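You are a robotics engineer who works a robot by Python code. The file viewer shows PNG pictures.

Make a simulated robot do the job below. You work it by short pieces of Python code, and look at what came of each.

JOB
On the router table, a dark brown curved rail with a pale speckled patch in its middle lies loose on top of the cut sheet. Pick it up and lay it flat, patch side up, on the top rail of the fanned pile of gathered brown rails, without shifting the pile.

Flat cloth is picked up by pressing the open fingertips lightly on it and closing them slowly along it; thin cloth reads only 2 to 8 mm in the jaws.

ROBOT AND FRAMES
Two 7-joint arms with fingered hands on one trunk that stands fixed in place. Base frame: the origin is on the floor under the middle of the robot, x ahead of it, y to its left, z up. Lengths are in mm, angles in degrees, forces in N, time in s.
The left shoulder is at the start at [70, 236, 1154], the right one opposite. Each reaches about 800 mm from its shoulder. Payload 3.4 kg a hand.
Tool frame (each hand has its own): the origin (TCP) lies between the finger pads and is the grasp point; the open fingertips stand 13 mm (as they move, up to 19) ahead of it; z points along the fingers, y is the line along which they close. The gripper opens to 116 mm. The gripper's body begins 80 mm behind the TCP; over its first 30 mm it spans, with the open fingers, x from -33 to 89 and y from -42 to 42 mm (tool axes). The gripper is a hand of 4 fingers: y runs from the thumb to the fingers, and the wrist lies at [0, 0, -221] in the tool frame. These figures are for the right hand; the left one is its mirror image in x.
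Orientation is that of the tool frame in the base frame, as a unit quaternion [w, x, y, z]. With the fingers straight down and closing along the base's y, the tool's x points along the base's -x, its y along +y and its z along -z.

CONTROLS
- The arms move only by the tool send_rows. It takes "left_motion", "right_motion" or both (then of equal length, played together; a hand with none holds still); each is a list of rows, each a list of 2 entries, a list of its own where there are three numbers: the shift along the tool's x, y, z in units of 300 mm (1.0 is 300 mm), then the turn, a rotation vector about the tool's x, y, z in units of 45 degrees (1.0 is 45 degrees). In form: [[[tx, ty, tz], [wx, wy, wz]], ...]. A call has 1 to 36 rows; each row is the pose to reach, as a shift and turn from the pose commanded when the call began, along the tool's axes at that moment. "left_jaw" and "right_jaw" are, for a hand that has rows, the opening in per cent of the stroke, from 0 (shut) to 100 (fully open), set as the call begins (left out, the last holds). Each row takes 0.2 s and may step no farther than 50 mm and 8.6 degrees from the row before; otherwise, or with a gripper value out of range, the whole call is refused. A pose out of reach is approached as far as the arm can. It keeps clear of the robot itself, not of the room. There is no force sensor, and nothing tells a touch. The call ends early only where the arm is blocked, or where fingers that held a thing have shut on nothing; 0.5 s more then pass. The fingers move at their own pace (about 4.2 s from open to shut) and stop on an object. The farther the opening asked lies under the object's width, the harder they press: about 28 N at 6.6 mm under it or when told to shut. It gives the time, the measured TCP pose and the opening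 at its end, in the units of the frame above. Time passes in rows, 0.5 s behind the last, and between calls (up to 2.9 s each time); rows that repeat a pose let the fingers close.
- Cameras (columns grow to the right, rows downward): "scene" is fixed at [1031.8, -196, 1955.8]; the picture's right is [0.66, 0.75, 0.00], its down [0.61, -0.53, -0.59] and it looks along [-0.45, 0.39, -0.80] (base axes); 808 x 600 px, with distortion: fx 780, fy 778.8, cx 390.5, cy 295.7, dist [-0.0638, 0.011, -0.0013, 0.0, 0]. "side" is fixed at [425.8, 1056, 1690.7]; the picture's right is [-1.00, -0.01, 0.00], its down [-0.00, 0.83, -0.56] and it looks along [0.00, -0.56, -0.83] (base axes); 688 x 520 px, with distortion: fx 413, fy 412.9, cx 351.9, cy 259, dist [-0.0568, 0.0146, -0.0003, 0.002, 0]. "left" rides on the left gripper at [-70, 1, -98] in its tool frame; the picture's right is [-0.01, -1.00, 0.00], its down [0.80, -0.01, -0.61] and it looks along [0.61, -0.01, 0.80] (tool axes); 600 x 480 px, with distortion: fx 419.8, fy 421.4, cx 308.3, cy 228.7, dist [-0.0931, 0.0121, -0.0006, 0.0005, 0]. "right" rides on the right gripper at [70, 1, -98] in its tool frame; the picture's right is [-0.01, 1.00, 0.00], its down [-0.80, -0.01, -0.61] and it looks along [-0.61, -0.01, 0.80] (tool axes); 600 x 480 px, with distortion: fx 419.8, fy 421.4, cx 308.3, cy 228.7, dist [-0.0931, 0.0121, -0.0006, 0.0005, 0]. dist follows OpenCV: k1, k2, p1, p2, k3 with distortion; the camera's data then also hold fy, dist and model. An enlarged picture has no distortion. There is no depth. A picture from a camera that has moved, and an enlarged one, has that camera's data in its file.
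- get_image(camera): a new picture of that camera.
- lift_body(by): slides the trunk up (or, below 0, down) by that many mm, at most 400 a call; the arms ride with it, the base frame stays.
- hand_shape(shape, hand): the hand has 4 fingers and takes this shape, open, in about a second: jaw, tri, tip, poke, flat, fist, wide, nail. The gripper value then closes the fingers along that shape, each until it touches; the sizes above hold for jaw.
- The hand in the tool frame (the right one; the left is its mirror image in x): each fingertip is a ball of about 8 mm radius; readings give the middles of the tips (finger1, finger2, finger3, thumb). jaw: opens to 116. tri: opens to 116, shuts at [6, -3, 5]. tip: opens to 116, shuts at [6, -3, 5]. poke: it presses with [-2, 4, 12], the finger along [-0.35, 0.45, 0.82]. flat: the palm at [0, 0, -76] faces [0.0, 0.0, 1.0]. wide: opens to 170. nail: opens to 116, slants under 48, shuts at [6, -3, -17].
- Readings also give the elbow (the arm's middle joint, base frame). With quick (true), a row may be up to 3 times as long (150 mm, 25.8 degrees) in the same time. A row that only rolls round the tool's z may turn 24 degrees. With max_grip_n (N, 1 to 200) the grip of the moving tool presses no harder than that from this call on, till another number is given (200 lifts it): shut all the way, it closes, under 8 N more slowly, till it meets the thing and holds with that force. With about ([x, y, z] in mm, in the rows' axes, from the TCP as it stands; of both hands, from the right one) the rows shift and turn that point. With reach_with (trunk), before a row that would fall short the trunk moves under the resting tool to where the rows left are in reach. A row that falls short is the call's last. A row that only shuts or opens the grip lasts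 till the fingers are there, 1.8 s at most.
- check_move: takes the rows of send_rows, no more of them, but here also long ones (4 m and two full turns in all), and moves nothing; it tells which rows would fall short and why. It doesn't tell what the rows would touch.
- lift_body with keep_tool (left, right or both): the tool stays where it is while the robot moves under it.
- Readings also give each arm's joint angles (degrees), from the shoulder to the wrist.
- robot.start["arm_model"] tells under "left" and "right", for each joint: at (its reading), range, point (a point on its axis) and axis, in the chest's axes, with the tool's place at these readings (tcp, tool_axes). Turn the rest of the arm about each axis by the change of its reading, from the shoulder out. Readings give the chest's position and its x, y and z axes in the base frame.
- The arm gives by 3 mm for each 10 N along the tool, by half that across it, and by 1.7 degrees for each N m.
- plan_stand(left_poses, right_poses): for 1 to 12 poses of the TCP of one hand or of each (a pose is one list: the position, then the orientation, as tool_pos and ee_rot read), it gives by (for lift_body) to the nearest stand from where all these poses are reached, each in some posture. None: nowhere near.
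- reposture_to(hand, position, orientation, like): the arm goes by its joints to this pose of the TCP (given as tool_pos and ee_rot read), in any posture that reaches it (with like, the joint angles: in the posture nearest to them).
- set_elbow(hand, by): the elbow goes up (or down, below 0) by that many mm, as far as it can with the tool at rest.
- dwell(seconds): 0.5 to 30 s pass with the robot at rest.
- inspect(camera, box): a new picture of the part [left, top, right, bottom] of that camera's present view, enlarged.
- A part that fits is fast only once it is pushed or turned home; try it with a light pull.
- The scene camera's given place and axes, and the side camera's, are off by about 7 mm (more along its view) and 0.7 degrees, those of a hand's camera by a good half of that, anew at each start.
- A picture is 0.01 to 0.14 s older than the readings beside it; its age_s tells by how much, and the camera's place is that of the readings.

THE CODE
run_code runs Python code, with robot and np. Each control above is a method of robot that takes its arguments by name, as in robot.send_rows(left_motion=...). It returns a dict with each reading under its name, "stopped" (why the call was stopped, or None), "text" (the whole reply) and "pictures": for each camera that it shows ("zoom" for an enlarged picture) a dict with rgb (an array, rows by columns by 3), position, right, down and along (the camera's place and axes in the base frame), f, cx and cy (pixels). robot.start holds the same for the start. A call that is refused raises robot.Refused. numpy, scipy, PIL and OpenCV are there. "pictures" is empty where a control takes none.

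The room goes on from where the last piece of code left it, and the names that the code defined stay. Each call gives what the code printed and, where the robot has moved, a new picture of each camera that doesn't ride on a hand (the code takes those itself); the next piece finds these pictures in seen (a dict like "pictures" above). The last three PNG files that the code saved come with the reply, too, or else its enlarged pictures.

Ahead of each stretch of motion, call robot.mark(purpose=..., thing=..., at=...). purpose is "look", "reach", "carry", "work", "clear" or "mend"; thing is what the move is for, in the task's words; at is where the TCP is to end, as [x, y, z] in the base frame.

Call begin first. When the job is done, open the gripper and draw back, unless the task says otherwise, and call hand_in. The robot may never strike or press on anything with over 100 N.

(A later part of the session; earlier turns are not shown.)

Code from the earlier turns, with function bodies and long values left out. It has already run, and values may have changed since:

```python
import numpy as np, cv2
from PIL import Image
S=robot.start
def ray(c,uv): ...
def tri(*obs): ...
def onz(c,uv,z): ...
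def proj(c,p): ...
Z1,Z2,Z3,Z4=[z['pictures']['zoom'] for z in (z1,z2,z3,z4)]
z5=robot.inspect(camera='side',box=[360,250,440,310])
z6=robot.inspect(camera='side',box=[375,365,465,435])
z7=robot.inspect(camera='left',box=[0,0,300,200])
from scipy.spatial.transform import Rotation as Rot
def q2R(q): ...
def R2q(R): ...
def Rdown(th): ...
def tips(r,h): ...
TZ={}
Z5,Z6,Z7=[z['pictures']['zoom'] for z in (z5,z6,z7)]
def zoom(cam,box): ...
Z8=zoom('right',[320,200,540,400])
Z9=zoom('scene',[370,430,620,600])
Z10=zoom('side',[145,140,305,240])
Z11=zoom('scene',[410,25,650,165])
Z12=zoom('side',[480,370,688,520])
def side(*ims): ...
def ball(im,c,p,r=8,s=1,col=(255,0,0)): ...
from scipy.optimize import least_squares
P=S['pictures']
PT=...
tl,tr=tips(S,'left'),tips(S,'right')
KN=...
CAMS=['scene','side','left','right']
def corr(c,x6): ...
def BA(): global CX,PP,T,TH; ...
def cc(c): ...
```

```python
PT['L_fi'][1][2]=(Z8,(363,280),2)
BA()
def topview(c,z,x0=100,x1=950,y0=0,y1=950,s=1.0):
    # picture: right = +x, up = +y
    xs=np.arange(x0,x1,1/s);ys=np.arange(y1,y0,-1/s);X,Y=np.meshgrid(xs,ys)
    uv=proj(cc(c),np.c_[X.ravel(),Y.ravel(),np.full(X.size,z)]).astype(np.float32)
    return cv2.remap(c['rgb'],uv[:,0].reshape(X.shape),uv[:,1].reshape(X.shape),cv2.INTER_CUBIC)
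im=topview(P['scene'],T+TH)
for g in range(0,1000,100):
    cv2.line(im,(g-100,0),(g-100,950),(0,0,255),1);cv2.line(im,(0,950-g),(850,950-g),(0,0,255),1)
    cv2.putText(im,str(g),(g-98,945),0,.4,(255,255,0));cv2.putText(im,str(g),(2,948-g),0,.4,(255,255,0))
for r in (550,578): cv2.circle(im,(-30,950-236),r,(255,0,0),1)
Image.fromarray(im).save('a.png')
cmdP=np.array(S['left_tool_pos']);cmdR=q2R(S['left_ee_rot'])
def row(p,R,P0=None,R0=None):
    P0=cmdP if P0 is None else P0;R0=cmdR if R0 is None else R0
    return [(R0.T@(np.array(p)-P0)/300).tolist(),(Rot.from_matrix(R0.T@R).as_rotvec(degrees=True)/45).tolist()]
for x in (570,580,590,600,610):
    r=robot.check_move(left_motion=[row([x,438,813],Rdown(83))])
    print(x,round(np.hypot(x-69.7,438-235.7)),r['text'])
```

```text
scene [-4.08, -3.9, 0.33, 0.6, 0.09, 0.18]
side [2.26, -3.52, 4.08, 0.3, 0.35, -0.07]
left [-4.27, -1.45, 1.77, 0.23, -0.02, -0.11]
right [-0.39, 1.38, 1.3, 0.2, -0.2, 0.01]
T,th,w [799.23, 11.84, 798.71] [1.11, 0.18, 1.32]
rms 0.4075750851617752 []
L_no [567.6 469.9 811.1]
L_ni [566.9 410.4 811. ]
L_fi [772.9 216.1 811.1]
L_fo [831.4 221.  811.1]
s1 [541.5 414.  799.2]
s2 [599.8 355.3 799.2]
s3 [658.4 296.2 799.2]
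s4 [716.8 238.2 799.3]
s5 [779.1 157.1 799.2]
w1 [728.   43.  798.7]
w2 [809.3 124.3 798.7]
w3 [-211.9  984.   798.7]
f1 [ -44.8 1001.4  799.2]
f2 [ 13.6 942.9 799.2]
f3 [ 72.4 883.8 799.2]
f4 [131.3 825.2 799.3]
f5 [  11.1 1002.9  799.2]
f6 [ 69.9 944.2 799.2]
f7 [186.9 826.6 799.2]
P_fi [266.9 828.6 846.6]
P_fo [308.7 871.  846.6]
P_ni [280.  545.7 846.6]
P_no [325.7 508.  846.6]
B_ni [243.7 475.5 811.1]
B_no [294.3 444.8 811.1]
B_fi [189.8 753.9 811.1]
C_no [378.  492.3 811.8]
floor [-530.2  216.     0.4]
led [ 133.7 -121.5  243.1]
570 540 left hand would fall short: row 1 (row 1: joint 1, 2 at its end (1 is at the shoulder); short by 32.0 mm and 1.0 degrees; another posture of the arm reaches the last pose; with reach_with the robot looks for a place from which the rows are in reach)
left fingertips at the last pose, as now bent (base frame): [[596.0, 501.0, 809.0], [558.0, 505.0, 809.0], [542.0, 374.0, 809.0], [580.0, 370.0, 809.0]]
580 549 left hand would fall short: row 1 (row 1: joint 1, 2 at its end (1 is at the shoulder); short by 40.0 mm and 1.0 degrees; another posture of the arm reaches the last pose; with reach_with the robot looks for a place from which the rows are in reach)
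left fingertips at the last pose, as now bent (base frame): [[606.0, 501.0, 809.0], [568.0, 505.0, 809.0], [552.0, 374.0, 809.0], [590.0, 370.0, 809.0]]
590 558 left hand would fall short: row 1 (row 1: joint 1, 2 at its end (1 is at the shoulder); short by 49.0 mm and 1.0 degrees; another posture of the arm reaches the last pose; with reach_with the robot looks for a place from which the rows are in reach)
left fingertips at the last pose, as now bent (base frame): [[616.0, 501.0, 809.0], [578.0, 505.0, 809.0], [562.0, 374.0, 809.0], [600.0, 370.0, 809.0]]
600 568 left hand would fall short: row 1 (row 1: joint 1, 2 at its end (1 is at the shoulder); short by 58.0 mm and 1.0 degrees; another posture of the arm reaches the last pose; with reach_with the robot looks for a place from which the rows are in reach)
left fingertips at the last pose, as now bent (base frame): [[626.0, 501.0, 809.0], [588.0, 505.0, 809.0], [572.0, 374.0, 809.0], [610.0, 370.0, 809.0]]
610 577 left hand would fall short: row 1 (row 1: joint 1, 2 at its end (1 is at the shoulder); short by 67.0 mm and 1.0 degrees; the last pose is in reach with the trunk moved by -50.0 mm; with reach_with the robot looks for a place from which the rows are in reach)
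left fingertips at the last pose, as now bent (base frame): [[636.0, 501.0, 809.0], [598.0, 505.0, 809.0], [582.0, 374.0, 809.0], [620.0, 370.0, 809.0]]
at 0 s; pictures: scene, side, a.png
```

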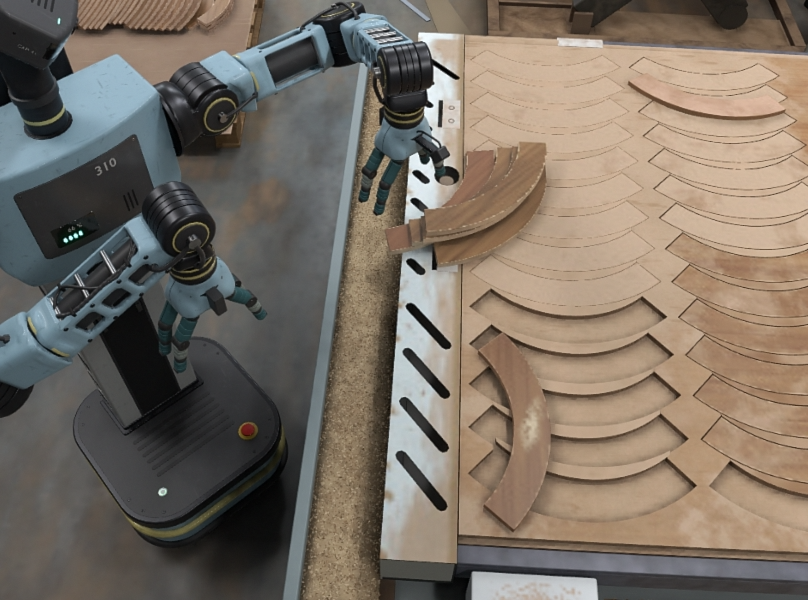

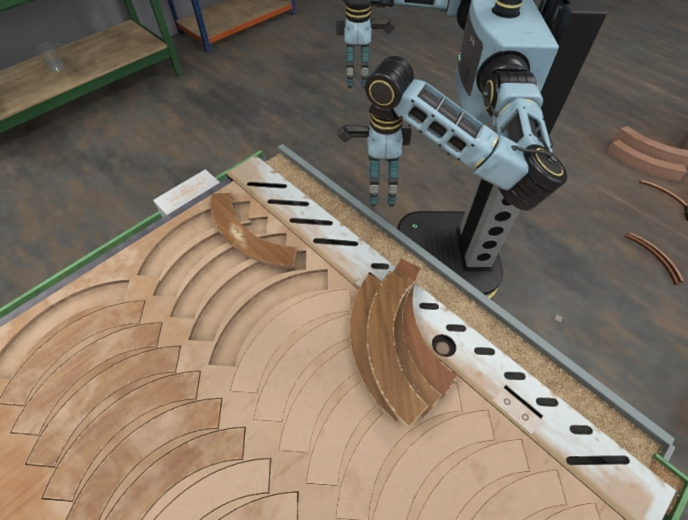

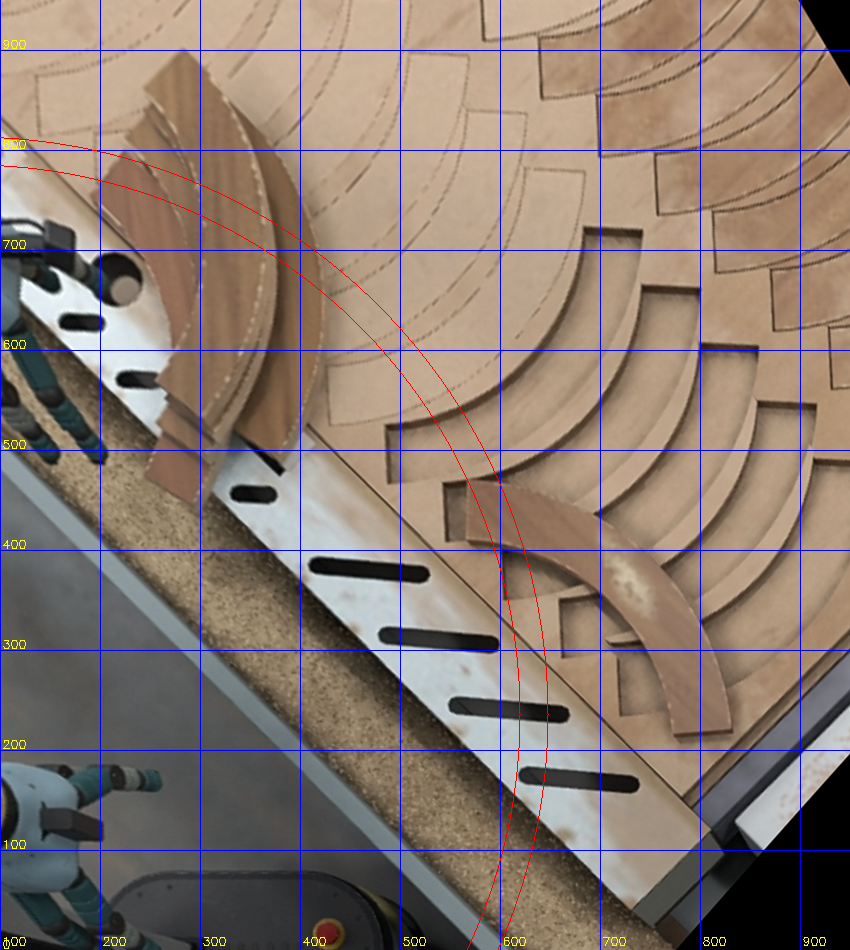

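```python
AM=S['arm_model']['left'];q0=np.array(AM['at']);RG=np.array(AM['range'])
CH=np.array(S['chest position']);CA=np.array(S['chest axes']).T
def fk(q,dz=0,full=False):
    R=np.eye(3);t=np.zeros(3);pts=[]
    for i in range(7):
        a=np.array(AM['axis'][i]);a=a/np.linalg.norm(a);p=np.array(AM['point'][i]);pts.append(R@p+t)
        Ri=Rot.from_rotvec(a*np.radians(q[i]-q0[i])).as_matrix()
        t=t+R@(p-Ri@p);R=R@Ri
    B=lambda v: CH+[0,0,dz]+CA@v
    p=B(R@AM['tcp']+t);Rt=CA@R@np.array(AM['tool_axes']).T
    return (p,Rt,[B(v) for v in pts]) if full else (p,Rt)
p,R,pts=fk(q0,full=True);print(p,np.array(pts))
for e in (2,6,10,12,15,20,25,30,40,50):
    q=q0.copy();q[3]=e;pts=fk(q,full=True)[2];print(e,round(np.linalg.norm(pts[5]-pts[1]),1),end='; ')
print()
for x in (615,620,630,640,660,690,730):
    r=robot.check_move(left_motion=[row([x,430,813],Rdown(75))])
    print(x,round(np.hypot(x-69.7,430-235.7)),r['text'].split('\n')[0])
for y in (690,710,730,750):
    r=robot.check_move(left_motion=[row([357,y,860],Rdown(3))])
    print(y,round(np.hypot(357-69.7,y-235.7)),r['text'].split('\n')[0])
```

```text
[ 357.   411.7 1066.9] [[  69.7  168.8 1152.9]
 [  69.7  235.7 1152.9]
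 [  69.8  317.8 1152.8]
 [  95.7  509.2 1164.9]
 [ 186.4  495.8 1207.8]
 [ 356.7  411.4 1288.3]
 [ 356.8  411.5 1233.3]]
2 577.9; 6 579.2; 10 579.8; 12 579.8; 15 579.5; 20 578.2; 25 575.7; 30 572.2; 40 561.9; 50 547.3; 
615 579 left hand would fall short: row 1 (row 1: joint 1, 2 at its end (1 is at the shoulder); short by 69.0 mm and 3.0 degrees; the last pose is in reach with the trunk moved by -50.0 mm; with reach_with the robot looks for a place from which the rows are in reach)
620 584 left hand would fall short: row 1 (row 1: joint 1, 2 at its end (1 is at the shoulder); short by 74.0 mm and 3.0 degrees; no clear posture reaches the last pose from here; it does with the tool turned by [15.0, -26.0, 0.0] degrees about the base axes; with reach_with the robot looks for a place from which the rows are in reach)
630 593 left hand would fall short: row 1 (row 1: joint 1, 2 at its end (1 is at the shoulder); short by 83.0 mm and 3.0 degrees; no clear posture reaches the last pose from here; it does with the tool turned by [15.0, -26.0, 0.0] degrees about the base axes; with reach_with the robot looks for a place from which the rows are in reach)
640 602 left hand would fall short: row 1 (row 1: joint 1, 2 at its end (1 is at the shoulder); short by 92.0 mm and 4.0 degrees; no clear posture reaches the last pose from here; it does with the tool turned by [15.0, -26.0, 0.0] degrees about the base axes; with reach_with the robot looks for a place from which the rows are in reach)
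660 621 left hand would fall short: row 1 (row 1: joint 1, 2 at its end (1 is at the shoulder); short by 110.0 mm and 4.0 degrees; no clear posture reaches the last pose from here; it does with the tool turned by [15.0, -26.0, 0.0] degrees about the base axes; with reach_with the robot looks for a place from which the rows are in reach)
690 650 left hand would fall short: row 1 (row 1: joint 1, 2 at its end (1 is at the shoulder); short by 137.0 mm and 5.0 degrees; no clear posture reaches the last pose from here; with reach_with the robot looks for a place from which the rows are in reach)
730 688 left hand would fall short: row 1 (row 1: joint 1, 2 at its end (1 is at the shoulder); short by 174.0 mm and 6.0 degrees; no clear posture reaches the last pose from here; with reach_with the robot looks for a place from which the rows are in reach)
690 538 left hand would fall short: row 1 (row 1: joint 7 at its end (1 is at the shoulder); short by 84.0 mm and 21.0 degrees; another posture of the arm reaches the last pose; with reach_with the robot looks for a place from which the rows are in reach)
710 555 left hand would fall short: row 1 (row 1: joint 7 at its end (1 is at the shoulder); short by 95.0 mm and 23.0 degrees; another posture of the arm reaches the last pose; with reach_with the robot looks for a place from which the rows are in reach)
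730 572 left hand would fall short: row 1 (row 1: joint 7 at its end (1 is at the shoulder); short by 106.0 mm and 25.0 degrees; another posture of the arm reaches the last pose; with reach_with the robot looks for a place from which the rows are in reach)
750 589 left hand would fall short: row 1 (row 1: joint 7 at its end (1 is at the shoulder); short by 118.0 mm and 26.0 degrees; no clear posture reaches the last pose from here; it does with the tool turned by [11.0, -10.0, 0.0] degrees about the base axes; with reach_with the robot looks for a place from which the rows are in reach)
at 0 s; pictures: scene, side
```

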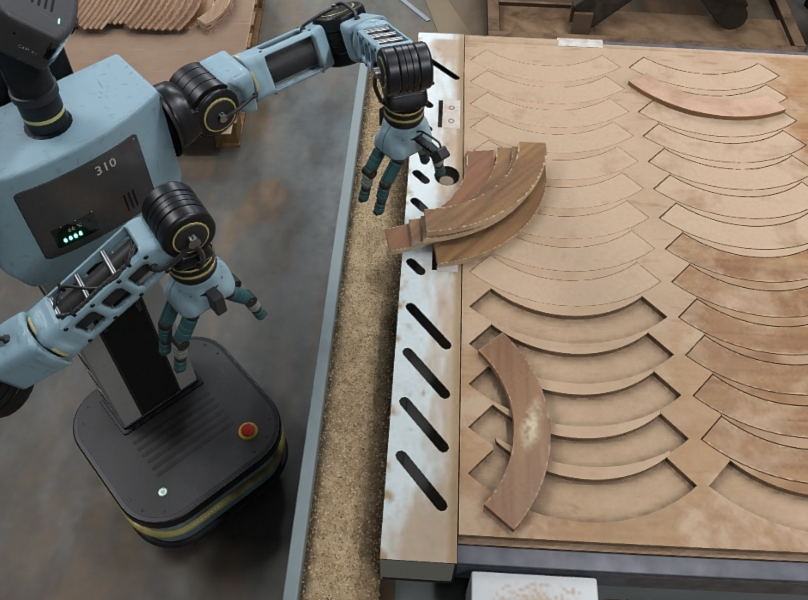

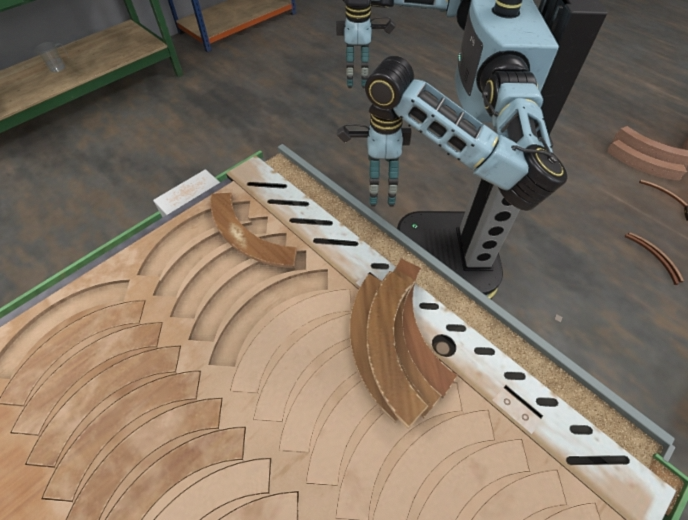

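```python
def fitrail(ni,no,fi,fo):
    ni,no,fi,fo=[np.array(v)[:2] for v in (ni,no,fi,fo)]
    ch=(ni-fi)+(no-fo);ch/=np.linalg.norm(ch);n=np.array([ch[1],-ch[0]])
    if n@(no-ni)<0:n=-n
    w=(np.linalg.norm(no-ni)+np.linalg.norm(fo-fi))/2;ci=np.linalg.norm(ni-fi);co=np.linalg.norm(no-fo)
    h=np.arctan2((co-ci)/2,n@(no+fo-ni-fi)/2);rm=(ci+co)/4/np.sin(h)
    C=(ni+no+fi+fo)/4-n*rm*np.cos(h)
    return dict(C=C,ang=np.degrees(np.arctan2(n[1],n[0])),half=np.degrees(h),rm=rm,w=w,mid=C+n*rm)
LR=fitrail(*[PP['L_'+k] for k in('ni','no','fi','fo')]);PR=fitrail(*[PP['P_'+k] for k in('ni','no','fi','fo')])
print(LR);print(PR)
OFF=np.array(S['left_tool_pos'])-fk(q0)[0]
def ik(p,R,qs,dz=0,w=0.02):
    def f(q):
        a,b=fk(q,dz);return np.r_[a-p,4*Rot.from_matrix(b@R.T).as_rotvec(degrees=True),w*(q-qs)]
    o=least_squares(f,np.clip(qs,RG[:,0]+.1,RG[:,1]-.1),bounds=(RG[:,0],RG[:,1]));return o.x,np.linalg.norm(o.fun[:6])
for qs in ([80,40,70,40,-90,95,70],[70,35,40,40,-45,100,70],[100,35,110,40,-120,85,70]):
    q=np.array(qs,float)
    for p,th,dz in (([585,438,960],262,0),([597,438,819],262,-100),([472,430,822],262,-100),([607,368,819],227,-100),([500,560,900],205,-100),([357,690,867],183,-100)):
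        q,e=ik(np.array(p,float),Rdown(th),q,dz);print(p,th,q,round(e,2),fk(q,dz,True)[2][3])
    print()
def path(wps,step=40,astep=8):
    out=[]
    for (a,ta),(b,tb) in zip(wps[:-1],wps[1:]):
        a=np.array(a,float);b=np.array(b,float);n=int(np.ceil(max(np.linalg.norm(b-a)/step,abs(tb-ta)/astep,1)))
        out+=[(a+(b-a)*k/n,ta+(tb-ta)*k/n) for k in range(1,n+1)]
    return out
for wps in ([(cmdP,90),([585,438,940],262)],[(cmdP,90),([400,420,940],170),([585,438,900],262)],[(cmdP,90),([400,330,960],170),([585,438,900],262)]):
    r=robot.check_move(left_motion=[row(p,Rdown(t)) for p,t in path(wps)]);print(r['text'])
```

```text
{'C': array([562.8, 200.2]), 'ang': np.float64(46.66135970747585), 'half': np.float64(42.277498799933824), 'rm': np.float64(240.00957081738733), 'w': np.float64(59.13292221643782), 'mid': array([727.6, 374.7])}
{'C': array([119.4, 680.1]), 'ang': np.float64(2.67190768030472), 'half': np.float64(42.54293661658012), 'rm': np.float64(239.0617746641631), 'w': np.float64(59.41238408181024), 'mid': array([358.2, 691.3])}
[585, 438, 960] 262 [  67.9   28.9  -12.4   45.6 -155.9  112.9   69.2] 0.01 [ 304.9  362.4 1087.7]
[597, 438, 819] 262 [  68.    27.   -13.4   37.5 -156.8  105.2   67.9] 0.01 [308.9 354.1 986.6]
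[472, 430, 822] 262 [  34.9   52.8  -12.5   90.7 -122.8  115.    90.9] 0.02 [190.1 449.9 929.3]
[607, 368, 819] 227 [  68.1   28.9  -33.9   46.2 -136.3  104.8   48.1] 0.03 [308.  353.8 982.7]
[500, 560, 900] 205 [  69.    55.3  -29.9   52.4 -128.1  113.6    7.4] 0.01 [ 235.   452.4 1016.1]
[357, 690, 867] 183 [  49.1   84.2  -34.3   54.9 -101.9   99.9  -29.3] 0.02 [ 118.4  506.1 1042.1]

[585, 438, 960] 262 [  72.8   37.7  -37.1   45.6 -130.9  107.6   76.7] 0.01 [ 293.3  389.4 1107.6]
[597, 438, 819] 262 [  72.2   34.4  -38.4   37.5 -132.3  100.9   74.1] 0.01 [ 301.1  375.4 1002.1]
[472, 430, 822] 262 [  41.4   62.5  -27.3   90.7 -111.   106.7   95.4] 0.02 [180.2 472.2 966.2]
[607, 368, 819] 227 [  71.5   32.4  -45.8   46.2 -125.4  101.7   50.8] 0.03 [305.6 364.8 995. ]
[500, 560, 900] 205 [  73.7   58.8  -42.2   52.4 -118.7  110.3    9.8] 0.01 [ 227.4  459.8 1029. ]
[357, 690, 867] 183 [ 60.2  85.3 -48.1  54.9 -98.9  98.5 -29. ] 0.01 [ 117.   506.6 1047.9]

[585, 438, 960] 262 [114.6   9.2 147.   45.6  27.2  73.6  50.9] 0.02 [ 322.9  295.  1242.6]
[597, 438, 819] 262 [106.3  10.9 147.   37.5  30.   73.2  52.2] 0.01 [ 331.5  302.7 1104.4]
[472, 430, 822] 262 [132.2   2.1 146.5  90.7  30.4  50.3  36.2] 0.02 [ 287.9  261.5 1218.4]
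[607, 368, 819] 227 [109.5   1.  147.   46.2  32.8  70.   21.5] 0.02 [ 335.3  255.9 1121.4]
[500, 560, 900] 205 [125.4  21.2 140.2  52.4  22.1  74.1 -21.2] 0.01 [ 284.9  351.8 1178.8]
[357, 690, 867] 183 [134.9  41.3 133.   54.9  12.4  68.4 -60.1] 0.01 [ 219.2  432.  1174.3]

every row is in reach
left fingertips at the last pose, as now bent (base frame): [[556.0, 375.0, 936.0], [594.0, 370.0, 936.0], [612.0, 500.0, 936.0], [574.0, 506.0, 936.0]]
left hand would fall short: row 22 (row 22: joint 1, 2 at its end (1 is at the shoulder); short by 6.0 mm and 2.0 degrees; another posture of the arm reaches the last pose; with reach_with the robot looks for a place from which the rows are in reach)
left fingertips at the last pose, as now bent (base frame): [[556.0, 375.0, 896.0], [594.0, 370.0, 896.0], [612.0, 500.0, 896.0], [574.0, 505.0, 896.0]]
left hand would fall short: row 22 (row 22: joint 1, 2 at its end (1 is at the shoulder); short by 6.0 mm and 2.0 degrees; another posture of the arm reaches the last pose; with reach_with the robot looks for a place from which the rows are in reach)
left fingertips at the last pose, as now bent (base frame): [[556.0, 375.0, 896.0], [594.0, 370.0, 896.0], [612.0, 500.0, 896.0], [574.0, 505.0, 896.0]]
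at 0 s; pictures: scene, side
```

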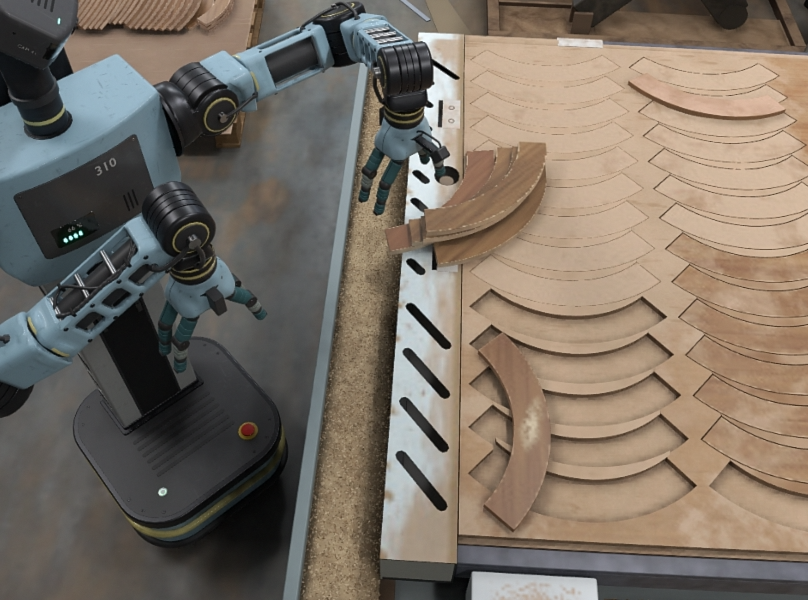

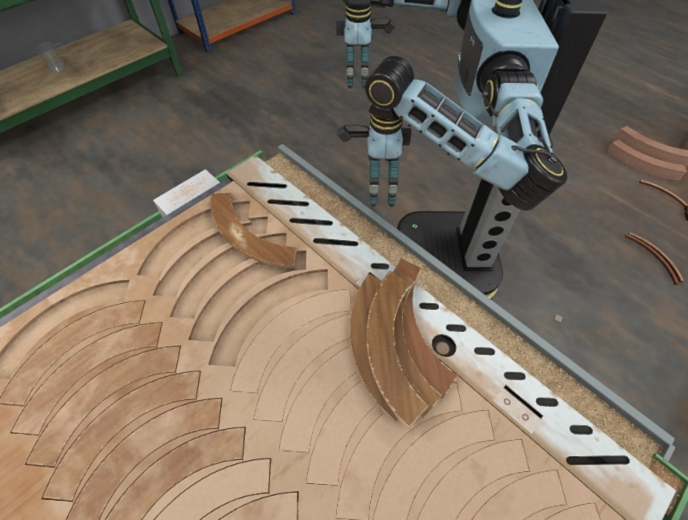

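```python
def onrail(Rr,d,z,dr=0):
    a=np.radians(Rr['ang']+d);return np.r_[Rr['C']+(Rr['rm']+dr)*np.array([np.cos(a),np.sin(a)]),z],Rr['ang']+d+180
g1,t1=onrail(LR,35.0,965,-0.7);print(g1,t1,np.hypot(*(g1[:2]-[69.7,235.7])))
ql,e=ik(g1,Rdown(t1),np.array([78,41,-55,45,-115,103,79.]));print(ql,e)
for s in np.linspace(0,1,11):
    p,R,pts=fk(q0+(ql-q0)*s,0,True);print(p,round(np.degrees(np.arccos(-R[2,2])),1),pts[3])
```

```text
[597.5 437.  965. ] 261.66135970747587 564.9153801752443
[  82.4   37.4  -56.3   36.6 -117.4  101.7   76.2] 0.006703605862387824
code11:7: RuntimeWarning: invalid value encountered in arccos
  p,R,pts=fk(q0+(ql-q0)*s,0,True);print(p,round(np.degrees(np.arccos(-R[2,2])),1),pts[3])
[ 357.   411.7 1066.9] nan [  95.7  509.2 1164.9]
[ 378.4  438.3 1053. ] 6.0 [  99.1  508.8 1140.1]
[ 400.1  458.5 1032.6] 11.1 [ 109.5  505.4 1116.9]
[ 423.4  470.1 1008.1] 15.0 [ 126.2  499.  1097.3]
[448.5 473.  982.7] 17.7 [ 148.4  489.7 1082.6]
[475.1 468.2 959.6] 18.9 [ 174.4  477.5 1074.1]
[502.3 458.3 941.7] 18.6 [ 202.6  462.8 1072.8]
[528.9 446.9 931.3] 16.5 [ 231.2  445.6 1078.8]
[554.1 437.6 930.4] 12.7 [ 258.3  426.4 1092. ]
[577.2 433.6 941. ] 7.1 [ 282.3  405.4 1112. ]
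[597.5 437.  965. ] nan [ 301.5  383.  1137.8]
at 0 s; pictures: none, as the robot has not moved
```

```python
g1,t1=onrail(LR,35.0,935,-0.7)
ql,e=ik(g1,Rdown(t1),np.array([80,40,-60,40,-112,100,78.]));print(ql)
robot.mark(purpose='reach',thing='near end of the loose dark brown curved rail',at=[float(g1[0]),float(g1[1]),818.])
r1=robot.reposture_to(hand='left',position=g1.tolist(),orientation=R2q(Rdown(t1)),like=ql.tolist())
print(r1['text'])
def pic(cam):
    r=robot.get_image(camera=cam);c=r['pictures'][cam];c['cam']=cam;return c
def zoom(cam,box):
    c=robot.inspect(camera=cam,box=[int(b) for b in box])['pictures']['zoom'];c['cam']=cam;return c
H1=pic('left')
def show(c,name,s=2,pts=True):
    im=cv2.resize(c['rgb'],None,fx=s,fy=s,interpolation=cv2.INTER_CUBIC);k=cc(c)
    if pts:
      for n,p in PP.items():
        if (p-k['position'])@k['along']<0.6*np.linalg.norm(p-k['position']): continue
        u,v=(proj(k,p)[0]+.5)*s-.5
        if 0<u<im.shape[1] and 0<v<im.shape[0]:
            cv2.circle(im,(int(round(u)),int(round(v))),4,(255,0,0),1);cv2.putText(im,n,(int(u)+6,int(v)-6),0,.45,(255,255,0));print(n,round(u,1),round(v,1),end='; ')
    Image.fromarray(im).save(name);return im
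show(H1,'a.png');
```

```text
[  80.2   38.5  -60.7   37.5 -113.2   97.6   77.1]
time_s: 3.4
left_tool_pos: [596.9, 435.7, 935.0]
left_ee_rot: [-0.001, 0.997, -0.074, -0.001]
left_width: 115.9
left_shape: jaw
left_fingertips: [[-19.3, 65.6, 5.2], [18.9, 66.4, 5.5], [19.0, -66.3, 4.9], [-18.8, -66.9, 5.2]]
left_joint angles: [79.1, 40.1, -60.2, 41.1, -113.0, 98.2, 78.7]
left_elbow: [293.1, 392.0, 1125.5]
right_tool_pos: [410.7, 19.3, 1079.6]
right_ee_rot: [0.0, -0.001, 1.0, -0.001]
right_width: 115.9
right_shape: jaw
right_fingertips: [[19.0, 66.4, 4.5], [-18.9, 65.8, 5.1], [-19.1, -66.3, 4.8], [18.9, -66.0, 5.3]]
right_joint angles: [91.2, 8.5, -64.9, 90.5, 91.5, -115.3, -7.4]
right_elbow: [345.0, -254.4, 1173.7]
trunk travel left (down, up): [-661.0, 279.0]
chest position: [3.2, 1.2, 1154.4]
chest axes: [[1.0, 0.0, -0.0032], [0.0, 1.0, -0.0015], [0.0032, 0.0015, 1.0]]
L_no 754.9 30.0; L_ni 513.5 61.3; L_fi 165.7 663.8; L_fo 233.7 744.8; s2 353.2 203.1; s3 240.9 398.0; s4 163.3 542.0; s5 66.4 659.8; w2 41.3 704.1;
at 3 s; pictures: scene, side, a.png
```

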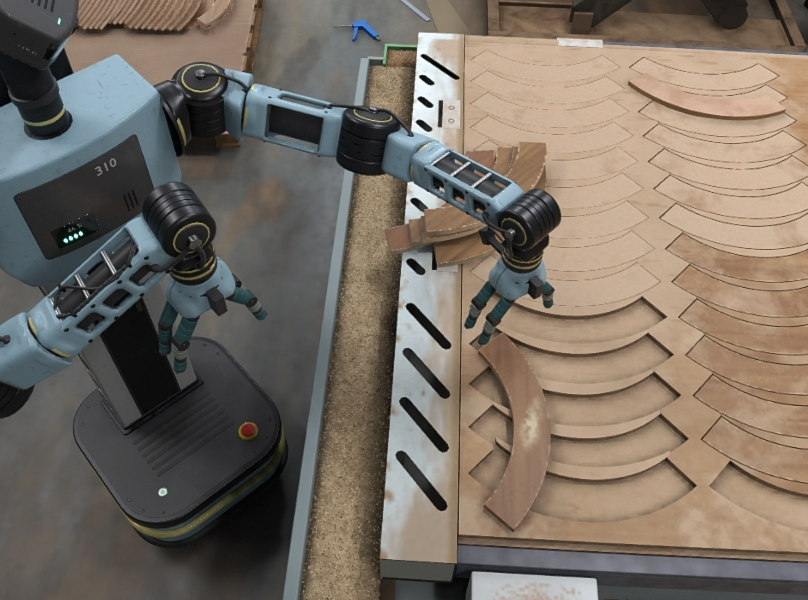

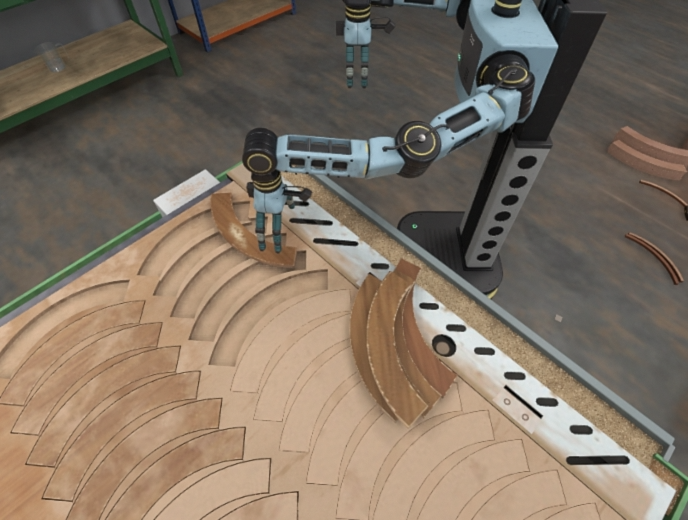

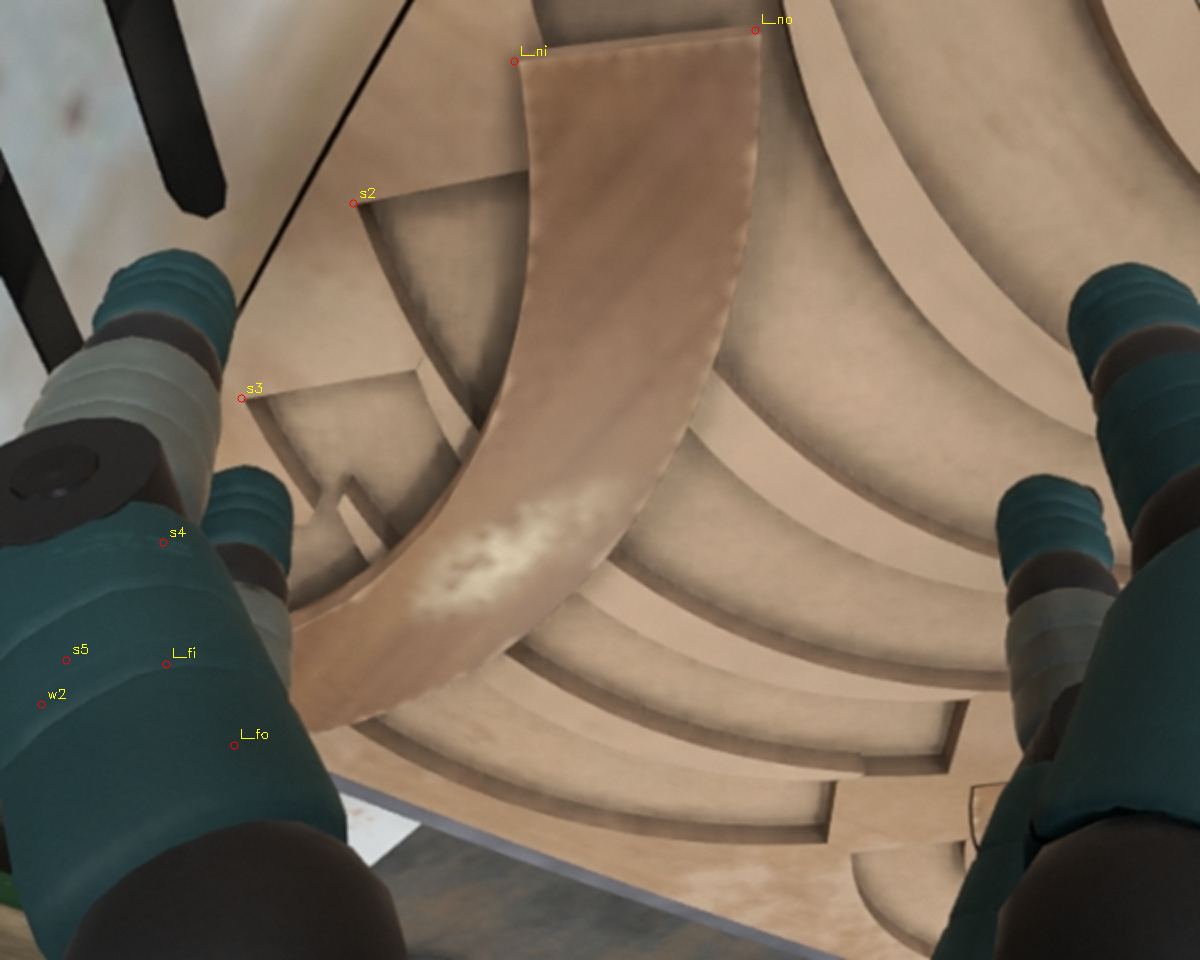

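```python
h=lambda u,v:((u+.5)/2-.5,(v+.5)/2-.5)
for n,uv in (('L_no',(761,34)),('L_ni',(519,62)),('s2',(356,204)),('s3',(244,398))): PT[n][1].append((H1,h(*uv),1.2))
r2=robot.lift_body(by=-80);print(r2['text'])
H2=pic('left');show(H2,'a.png')
Y1=zoom('scene',[450,300,590,400]);Y2=zoom('side',[235,220,325,290])
ims=[]
for c in (Y1,Y2):
    im=c['rgb'].copy()
    for p in tips(r2,'left'): ball(im,cc(c),p)
    print(proj(cc(c),tips(r2,'left')));ims.append(im)
side(*ims).save('b.png')
```

```text
time_s: 5.1
left_tool_pos: [596.4, 436.7, 856.4]
left_ee_rot: [0.0, 0.997, -0.074, -0.002]
left_width: 115.9
left_shape: jaw
left_fingertips: [[-19.3, 65.6, 5.2], [18.9, 66.4, 5.5], [19.0, -66.3, 4.9], [-18.8, -66.9, 5.2]]
left_joint angles: [79.9, 40.4, -61.7, 41.1, -111.7, 98.0, 78.8]
left_elbow: [292.6, 394.1, 1047.0]
right_tool_pos: [409.4, 19.9, 1001.9]
right_ee_rot: [0.001, -0.001, 1.0, -0.001]
right_width: 115.9
right_shape: jaw
right_fingertips: [[19.0, 66.4, 4.5], [-18.9, 65.8, 5.1], [-19.1, -66.3, 4.8], [18.9, -66.0, 5.3]]
right_joint angles: [91.6, 8.5, -64.9, 90.5, 91.8, -115.3, -7.3]
right_elbow: [346.3, -251.8, 1092.4]
trunk travel left (down, up): [-581.0, 359.0]
chest position: [3.5, 0.9, 1072.3]
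chest axes: [[1.0, 0.0, -0.0031], [0.0, 1.0, -0.0013], [0.0031, 0.0013, 1.0]]
L_no 818.1 115.5; L_ni 459.8 160.0; L_fi 74.1 841.6; L_fo 164.9 917.1; s2 251.3 338.7; s3 130.5 565.4; s4 57.7 713.7; [[ 90.1 296.3]
 [165.3 391.1]
 [520.8 186.2]
 [442.9  99.6]]
[[460.6  49.1]
 [356.3  35.1]
 [256.9 341.9]
 [367.8 358.5]]
at 5 s; pictures: scene, side, a.png, b.png
```

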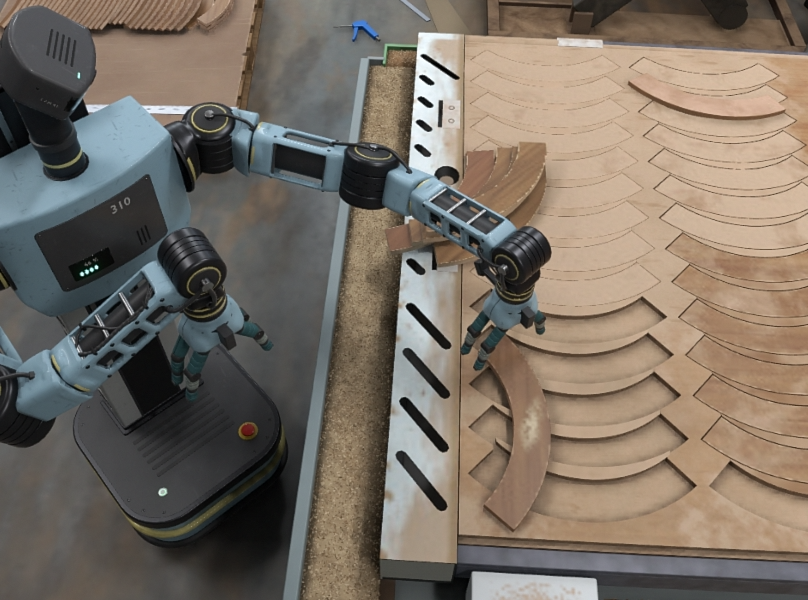

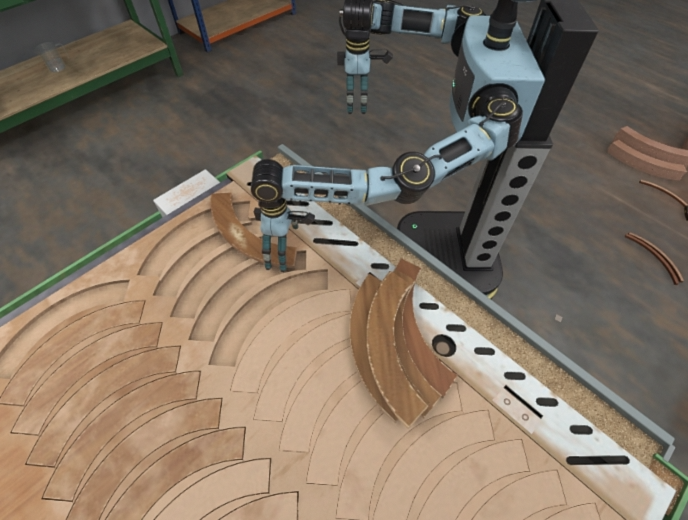

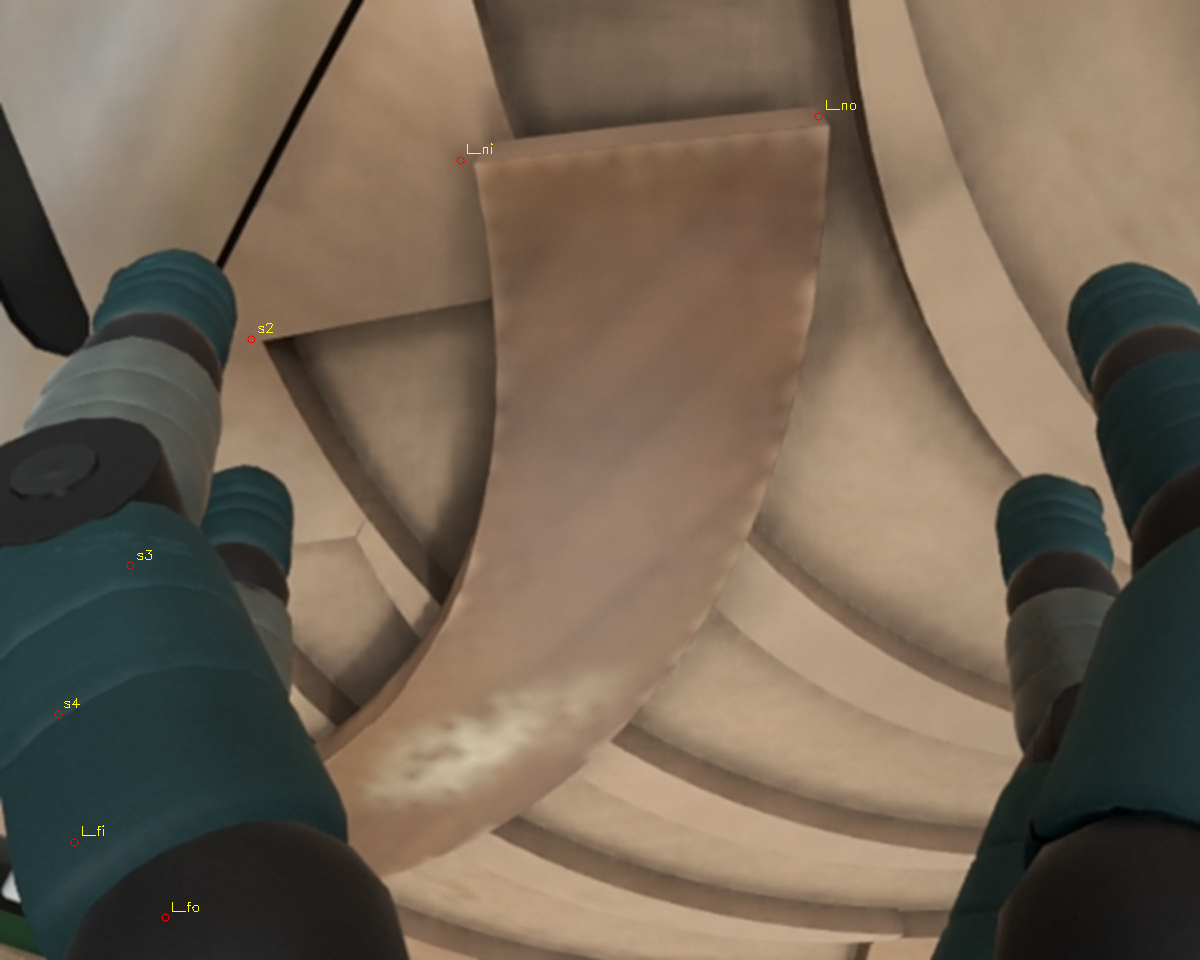

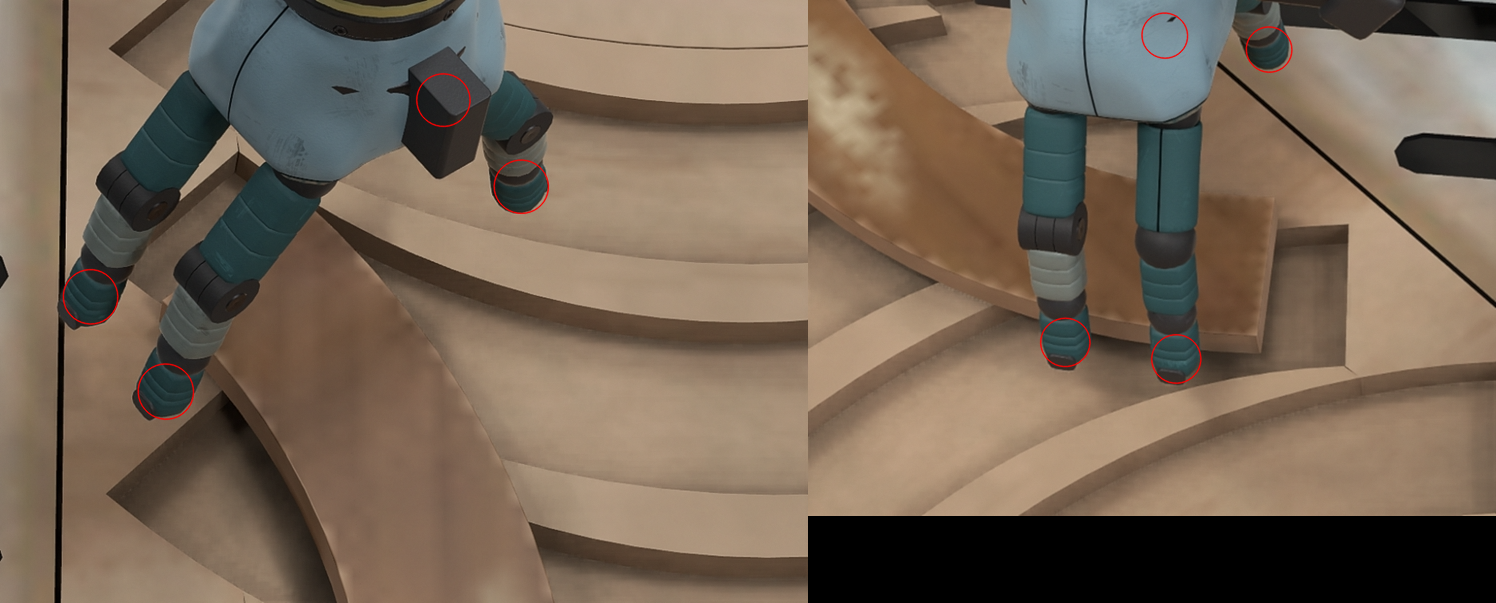

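```python
for n,uv in (('L_no',(829,124)),('L_ni',(476,163)),('s2',(262,341))): PT[n][1].append((H2,h(*uv),1.8))
t2=tips(r2,'left')
KN+=[(Y1,t2[0],(88,298),4),(Y1,t2[1],(163,392),4),(Y1,t2[2],(520,184),4),(Y2,t2[0],(459,47),3),(Y2,t2[2],(256,340),3),(Y2,t2[3],(365,356),3)]
BA()
LR=fitrail(*[PP['L_'+k] for k in('ni','no','fi','fo')]);PR=fitrail(*[PP['P_'+k] for k in('ni','no','fi','fo')]);print(LR,PR)
cmdP=g1-[0,0,80];cmdT=t1;cmdR=Rdown(t1)
def brief(r):
    R=q2R(r['left_ee_rot'])
    print('stopped',r['stopped'],'| t',r['time_s'],'| pos',r['left_tool_pos'],'cmd',cmdP,'| yaw',round(np.degrees(np.arctan2(R[1,1],R[0,1]))%360,2),'z-axis',np.round(np.degrees(R[:2,2]),2).tolist(),'| w',r['left_width'])
    print(' tips',r['left_fingertips'],'\n base',tips(r,'left').round(1).tolist(),'\n q',r['left_joint angles'],'chest',r['chest position'])
def go(poses,jaw=None,**kw):
    global cmdP,cmdR,cmdT
    a=dict(left_motion=[row(p,Rdown(t)) for p,t in poses],**kw)
    if jaw is not None:a['left_jaw']=jaw
    r=robot.send_rows(**a)
    cmdP=np.array(poses[-1][0],float);cmdT=poses[-1][1];cmdR=Rdown(cmdT);brief(r);return r
def chk(poses):
    print(robot.check_move(left_motion=[row(p,Rdown(t)) for p,t in poses])['text'])
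g,t=onrail(LR,35.0,826,-0.7);print(g,t)
chk(path([(cmdP,cmdT),(g-[0,0,8],t),(g+[-125,-10,-3],t),(g+[-125,-10,20],t),([603,365,840],227),([603,365,818],227),([600,370,890],225),([358,691,895],183),([358,691,866],183)]))
r3=go(path([(cmdP,cmdT),(g,t)],step=5),jaw=65)
H3=pic('left');show(H3,'a.png');
```

```text
scene [-3.92, -4.16, -0.42, 0.59, 0.1, 0.13]
side [2.8, -2.56, 3.36, 0.32, 0.33, -0.1]
left [-4.97, -1.72, 1.32, 0.19, 0.06, -0.18]
right [-0.49, 1.34, 1.29, 0.18, -0.15, -0.0]
T,th,w [799.09, 11.84, 798.53] [0.68, 0.17, 0.97]
rms 0.44563528827898025 [('left', np.float64(-1.8))]
L_no [568.4 470.9 811. ]
L_ni [567.2 411.5 810.9]
L_fi [773.3 216.6 810.9]
L_fo [831.9 221.6 810.9]
s1 [541.5 414.6 799.1]
s2 [600.1 356.  799.1]
s3 [658.6 296.7 799.1]
s4 [717.1 238.7 799.1]
s5 [779.5 157.6 799.1]
w1 [728.5  43.4 798.5]
w2 [809.8 124.8 798.5]
w3 [-212.6  984.3  798.5]
f1 [ -45.3 1001.9  799.1]
f2 [ 13.1 943.4 799.1]
f3 [ 71.9 884.3 799.1]
f4 [130.9 825.7 799.1]
f5 [  10.6 1003.4  799.1]
f6 [ 69.4 944.7 799.1]
f7 [186.5 827.2 799.1]
P_fi [266.5 829.2 846.4]
P_fo [308.3 871.7 846.4]
P_ni [279.9 546.2 846.5]
P_no [325.6 508.5 846.5]
B_ni [243.6 475.8 810.9]
B_no [294.3 445.2 810.9]
B_fi [189.4 754.5 810.9]
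C_no [378.  492.8 811.7]
floor [-530.7  214.8    0.4]
led [ 134.5 -121.6  243.5]
{'C': array([561.8, 199.8]), 'ang': np.float64(46.58859084574666), 'half': np.float64(42.002682308700656), 'rm': np.float64(241.5034610079719), 'w': np.float64(59.11990723555401), 'mid': array([727.8, 375.2])} {'C': array([119. , 680.6]), 'ang': np.float64(2.7180195205445017), 'half': np.float64(42.53440020366812), 'rm': np.float64(239.25357103895715), 'w': np.float64(59.45399408987676), 'mid': array([358. , 691.9])}
[597.1 438.  826. ] 261.5885908457467
every row is in reach
left fingertips at the last pose, as now bent (base frame): [[291.0, 707.0, 861.0], [293.0, 669.0, 861.0], [425.0, 675.0, 861.0], [423.0, 713.0, 861.0]]
stopped None | t 6.9 | pos [596.8, 438.2, 826.2] cmd [597.1 438.  826. ] | yaw 261.51 z-axis [-0.23, 0.02] | w 73.9
 tips [[-19.0, 44.5, 4.8], [19.0, 44.1, 3.5], [19.1, -45.0, 4.5], [-18.8, -44.9, 5.4]] 
 base [[571.4, 397.0, 821.5], [609.1, 391.8, 822.6], [622.3, 479.9, 821.6], [584.8, 485.4, 820.9]] 
 q [76.7, 40.4, -61.9, 40.9, -111.4, 94.6, 78.7] chest [3.7, 1.0, 1072.2]
L_no 871.6 194.2; L_ni 436.0 241.0; L_fi 35.6 930.6; s1 426.5 24.2; s2 199.2 430.7; s3 78.3 662.0; s4 11.4 804.0;
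at 7 s; pictures: scene, side, a.png
```

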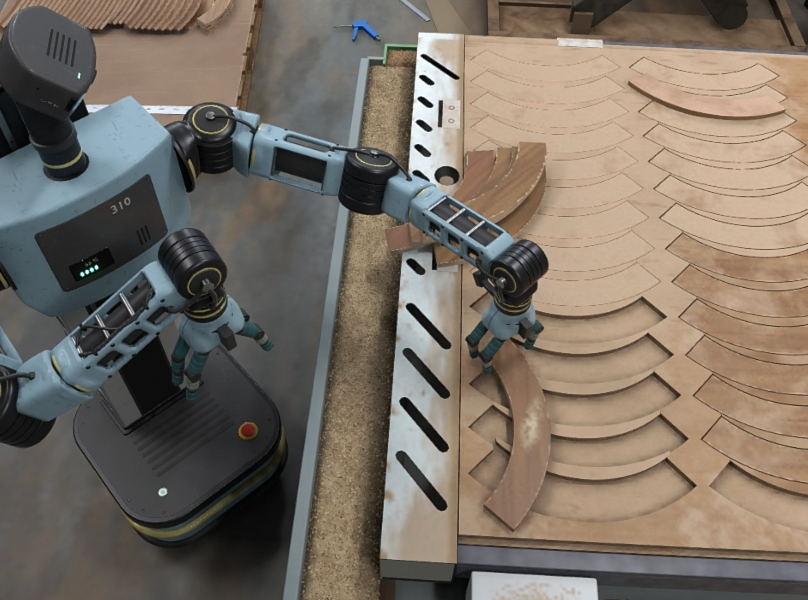

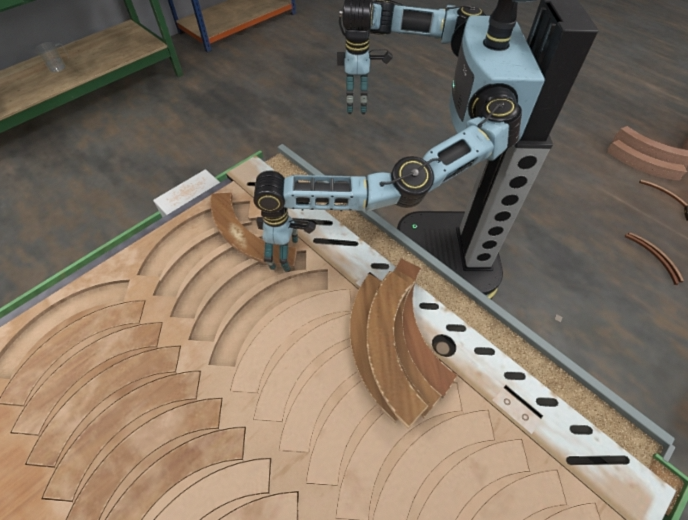

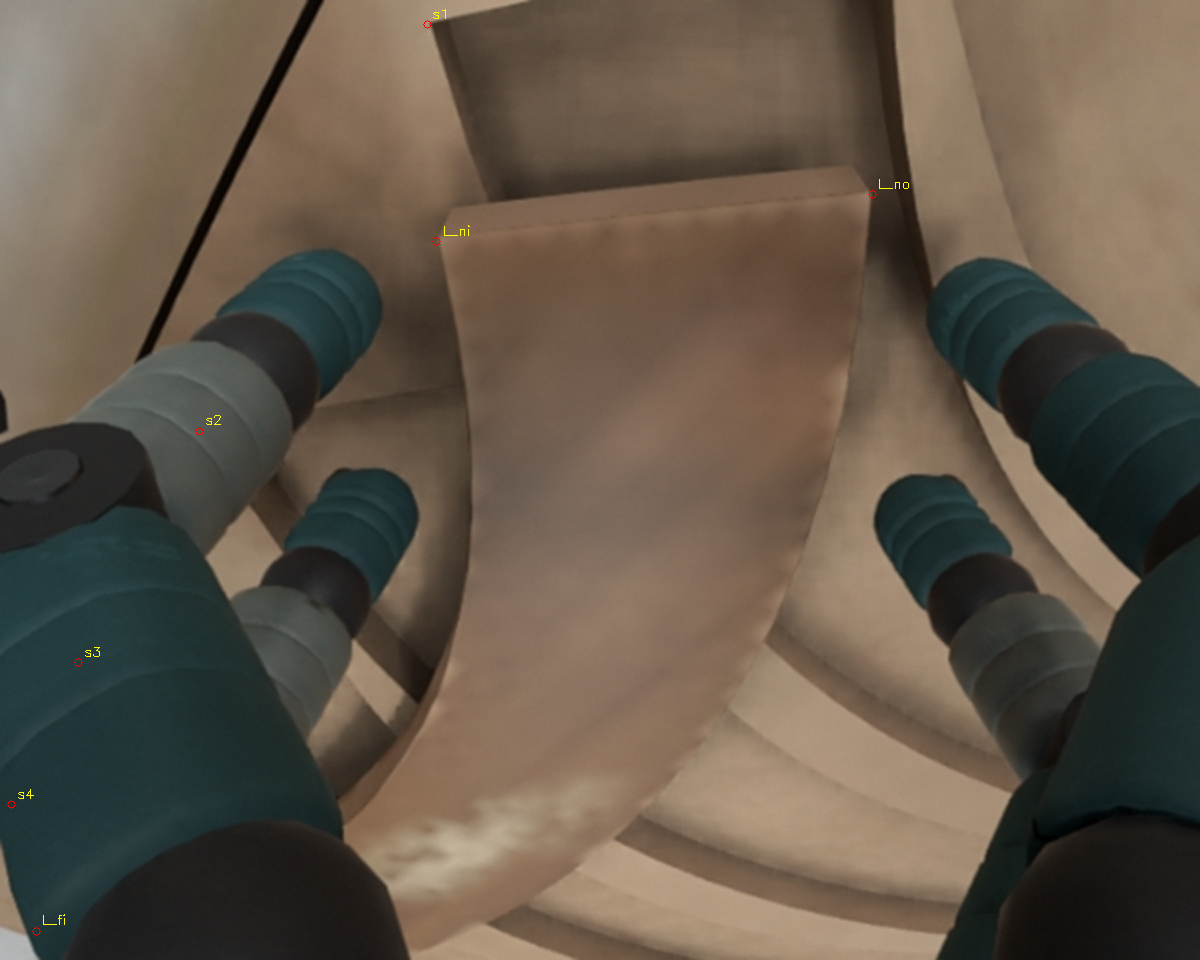

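```python
Y3=zoom('left',[130,70,520,200])
im=show(Y3,'a.png')
for p in tips(r3,'left'): ball(im,cc(Y3),p,s=2)
print();print(proj(cc(Y3),tips(r3,'left'))*2)
Image.fromarray(im).save('a.png')
Y4=zoom('scene',[460,320,540,385]);Y5=zoom('side',[250,235,315,285])
ims=[]
for c in (Y4,Y5):
    im=c['rgb'].copy()
    for p in tips(r3,'left'): ball(im,cc(c),p)
    print(proj(cc(c),tips(r3,'left')));ims.append(im)
side(*ims).save('b.png')
```

```text
L_no 932.0 368.1; L_ni 275.2 440.8; s1 255.2 103.9; 
[[ 106.1  554.5]
 [ 178.4  883.3]
 [1016.   885.8]
 [1114.3  565.4]]
[[170.6 306.4]
 [295.3 447.6]
 [671.9 233.1]
 [546.2  96.6]]
[[471.2  52.7]
 [325.6  32.8]
 [235.4 321.1]
 [386.8 342.6]]
at 7 s; pictures: a.png, b.png
```

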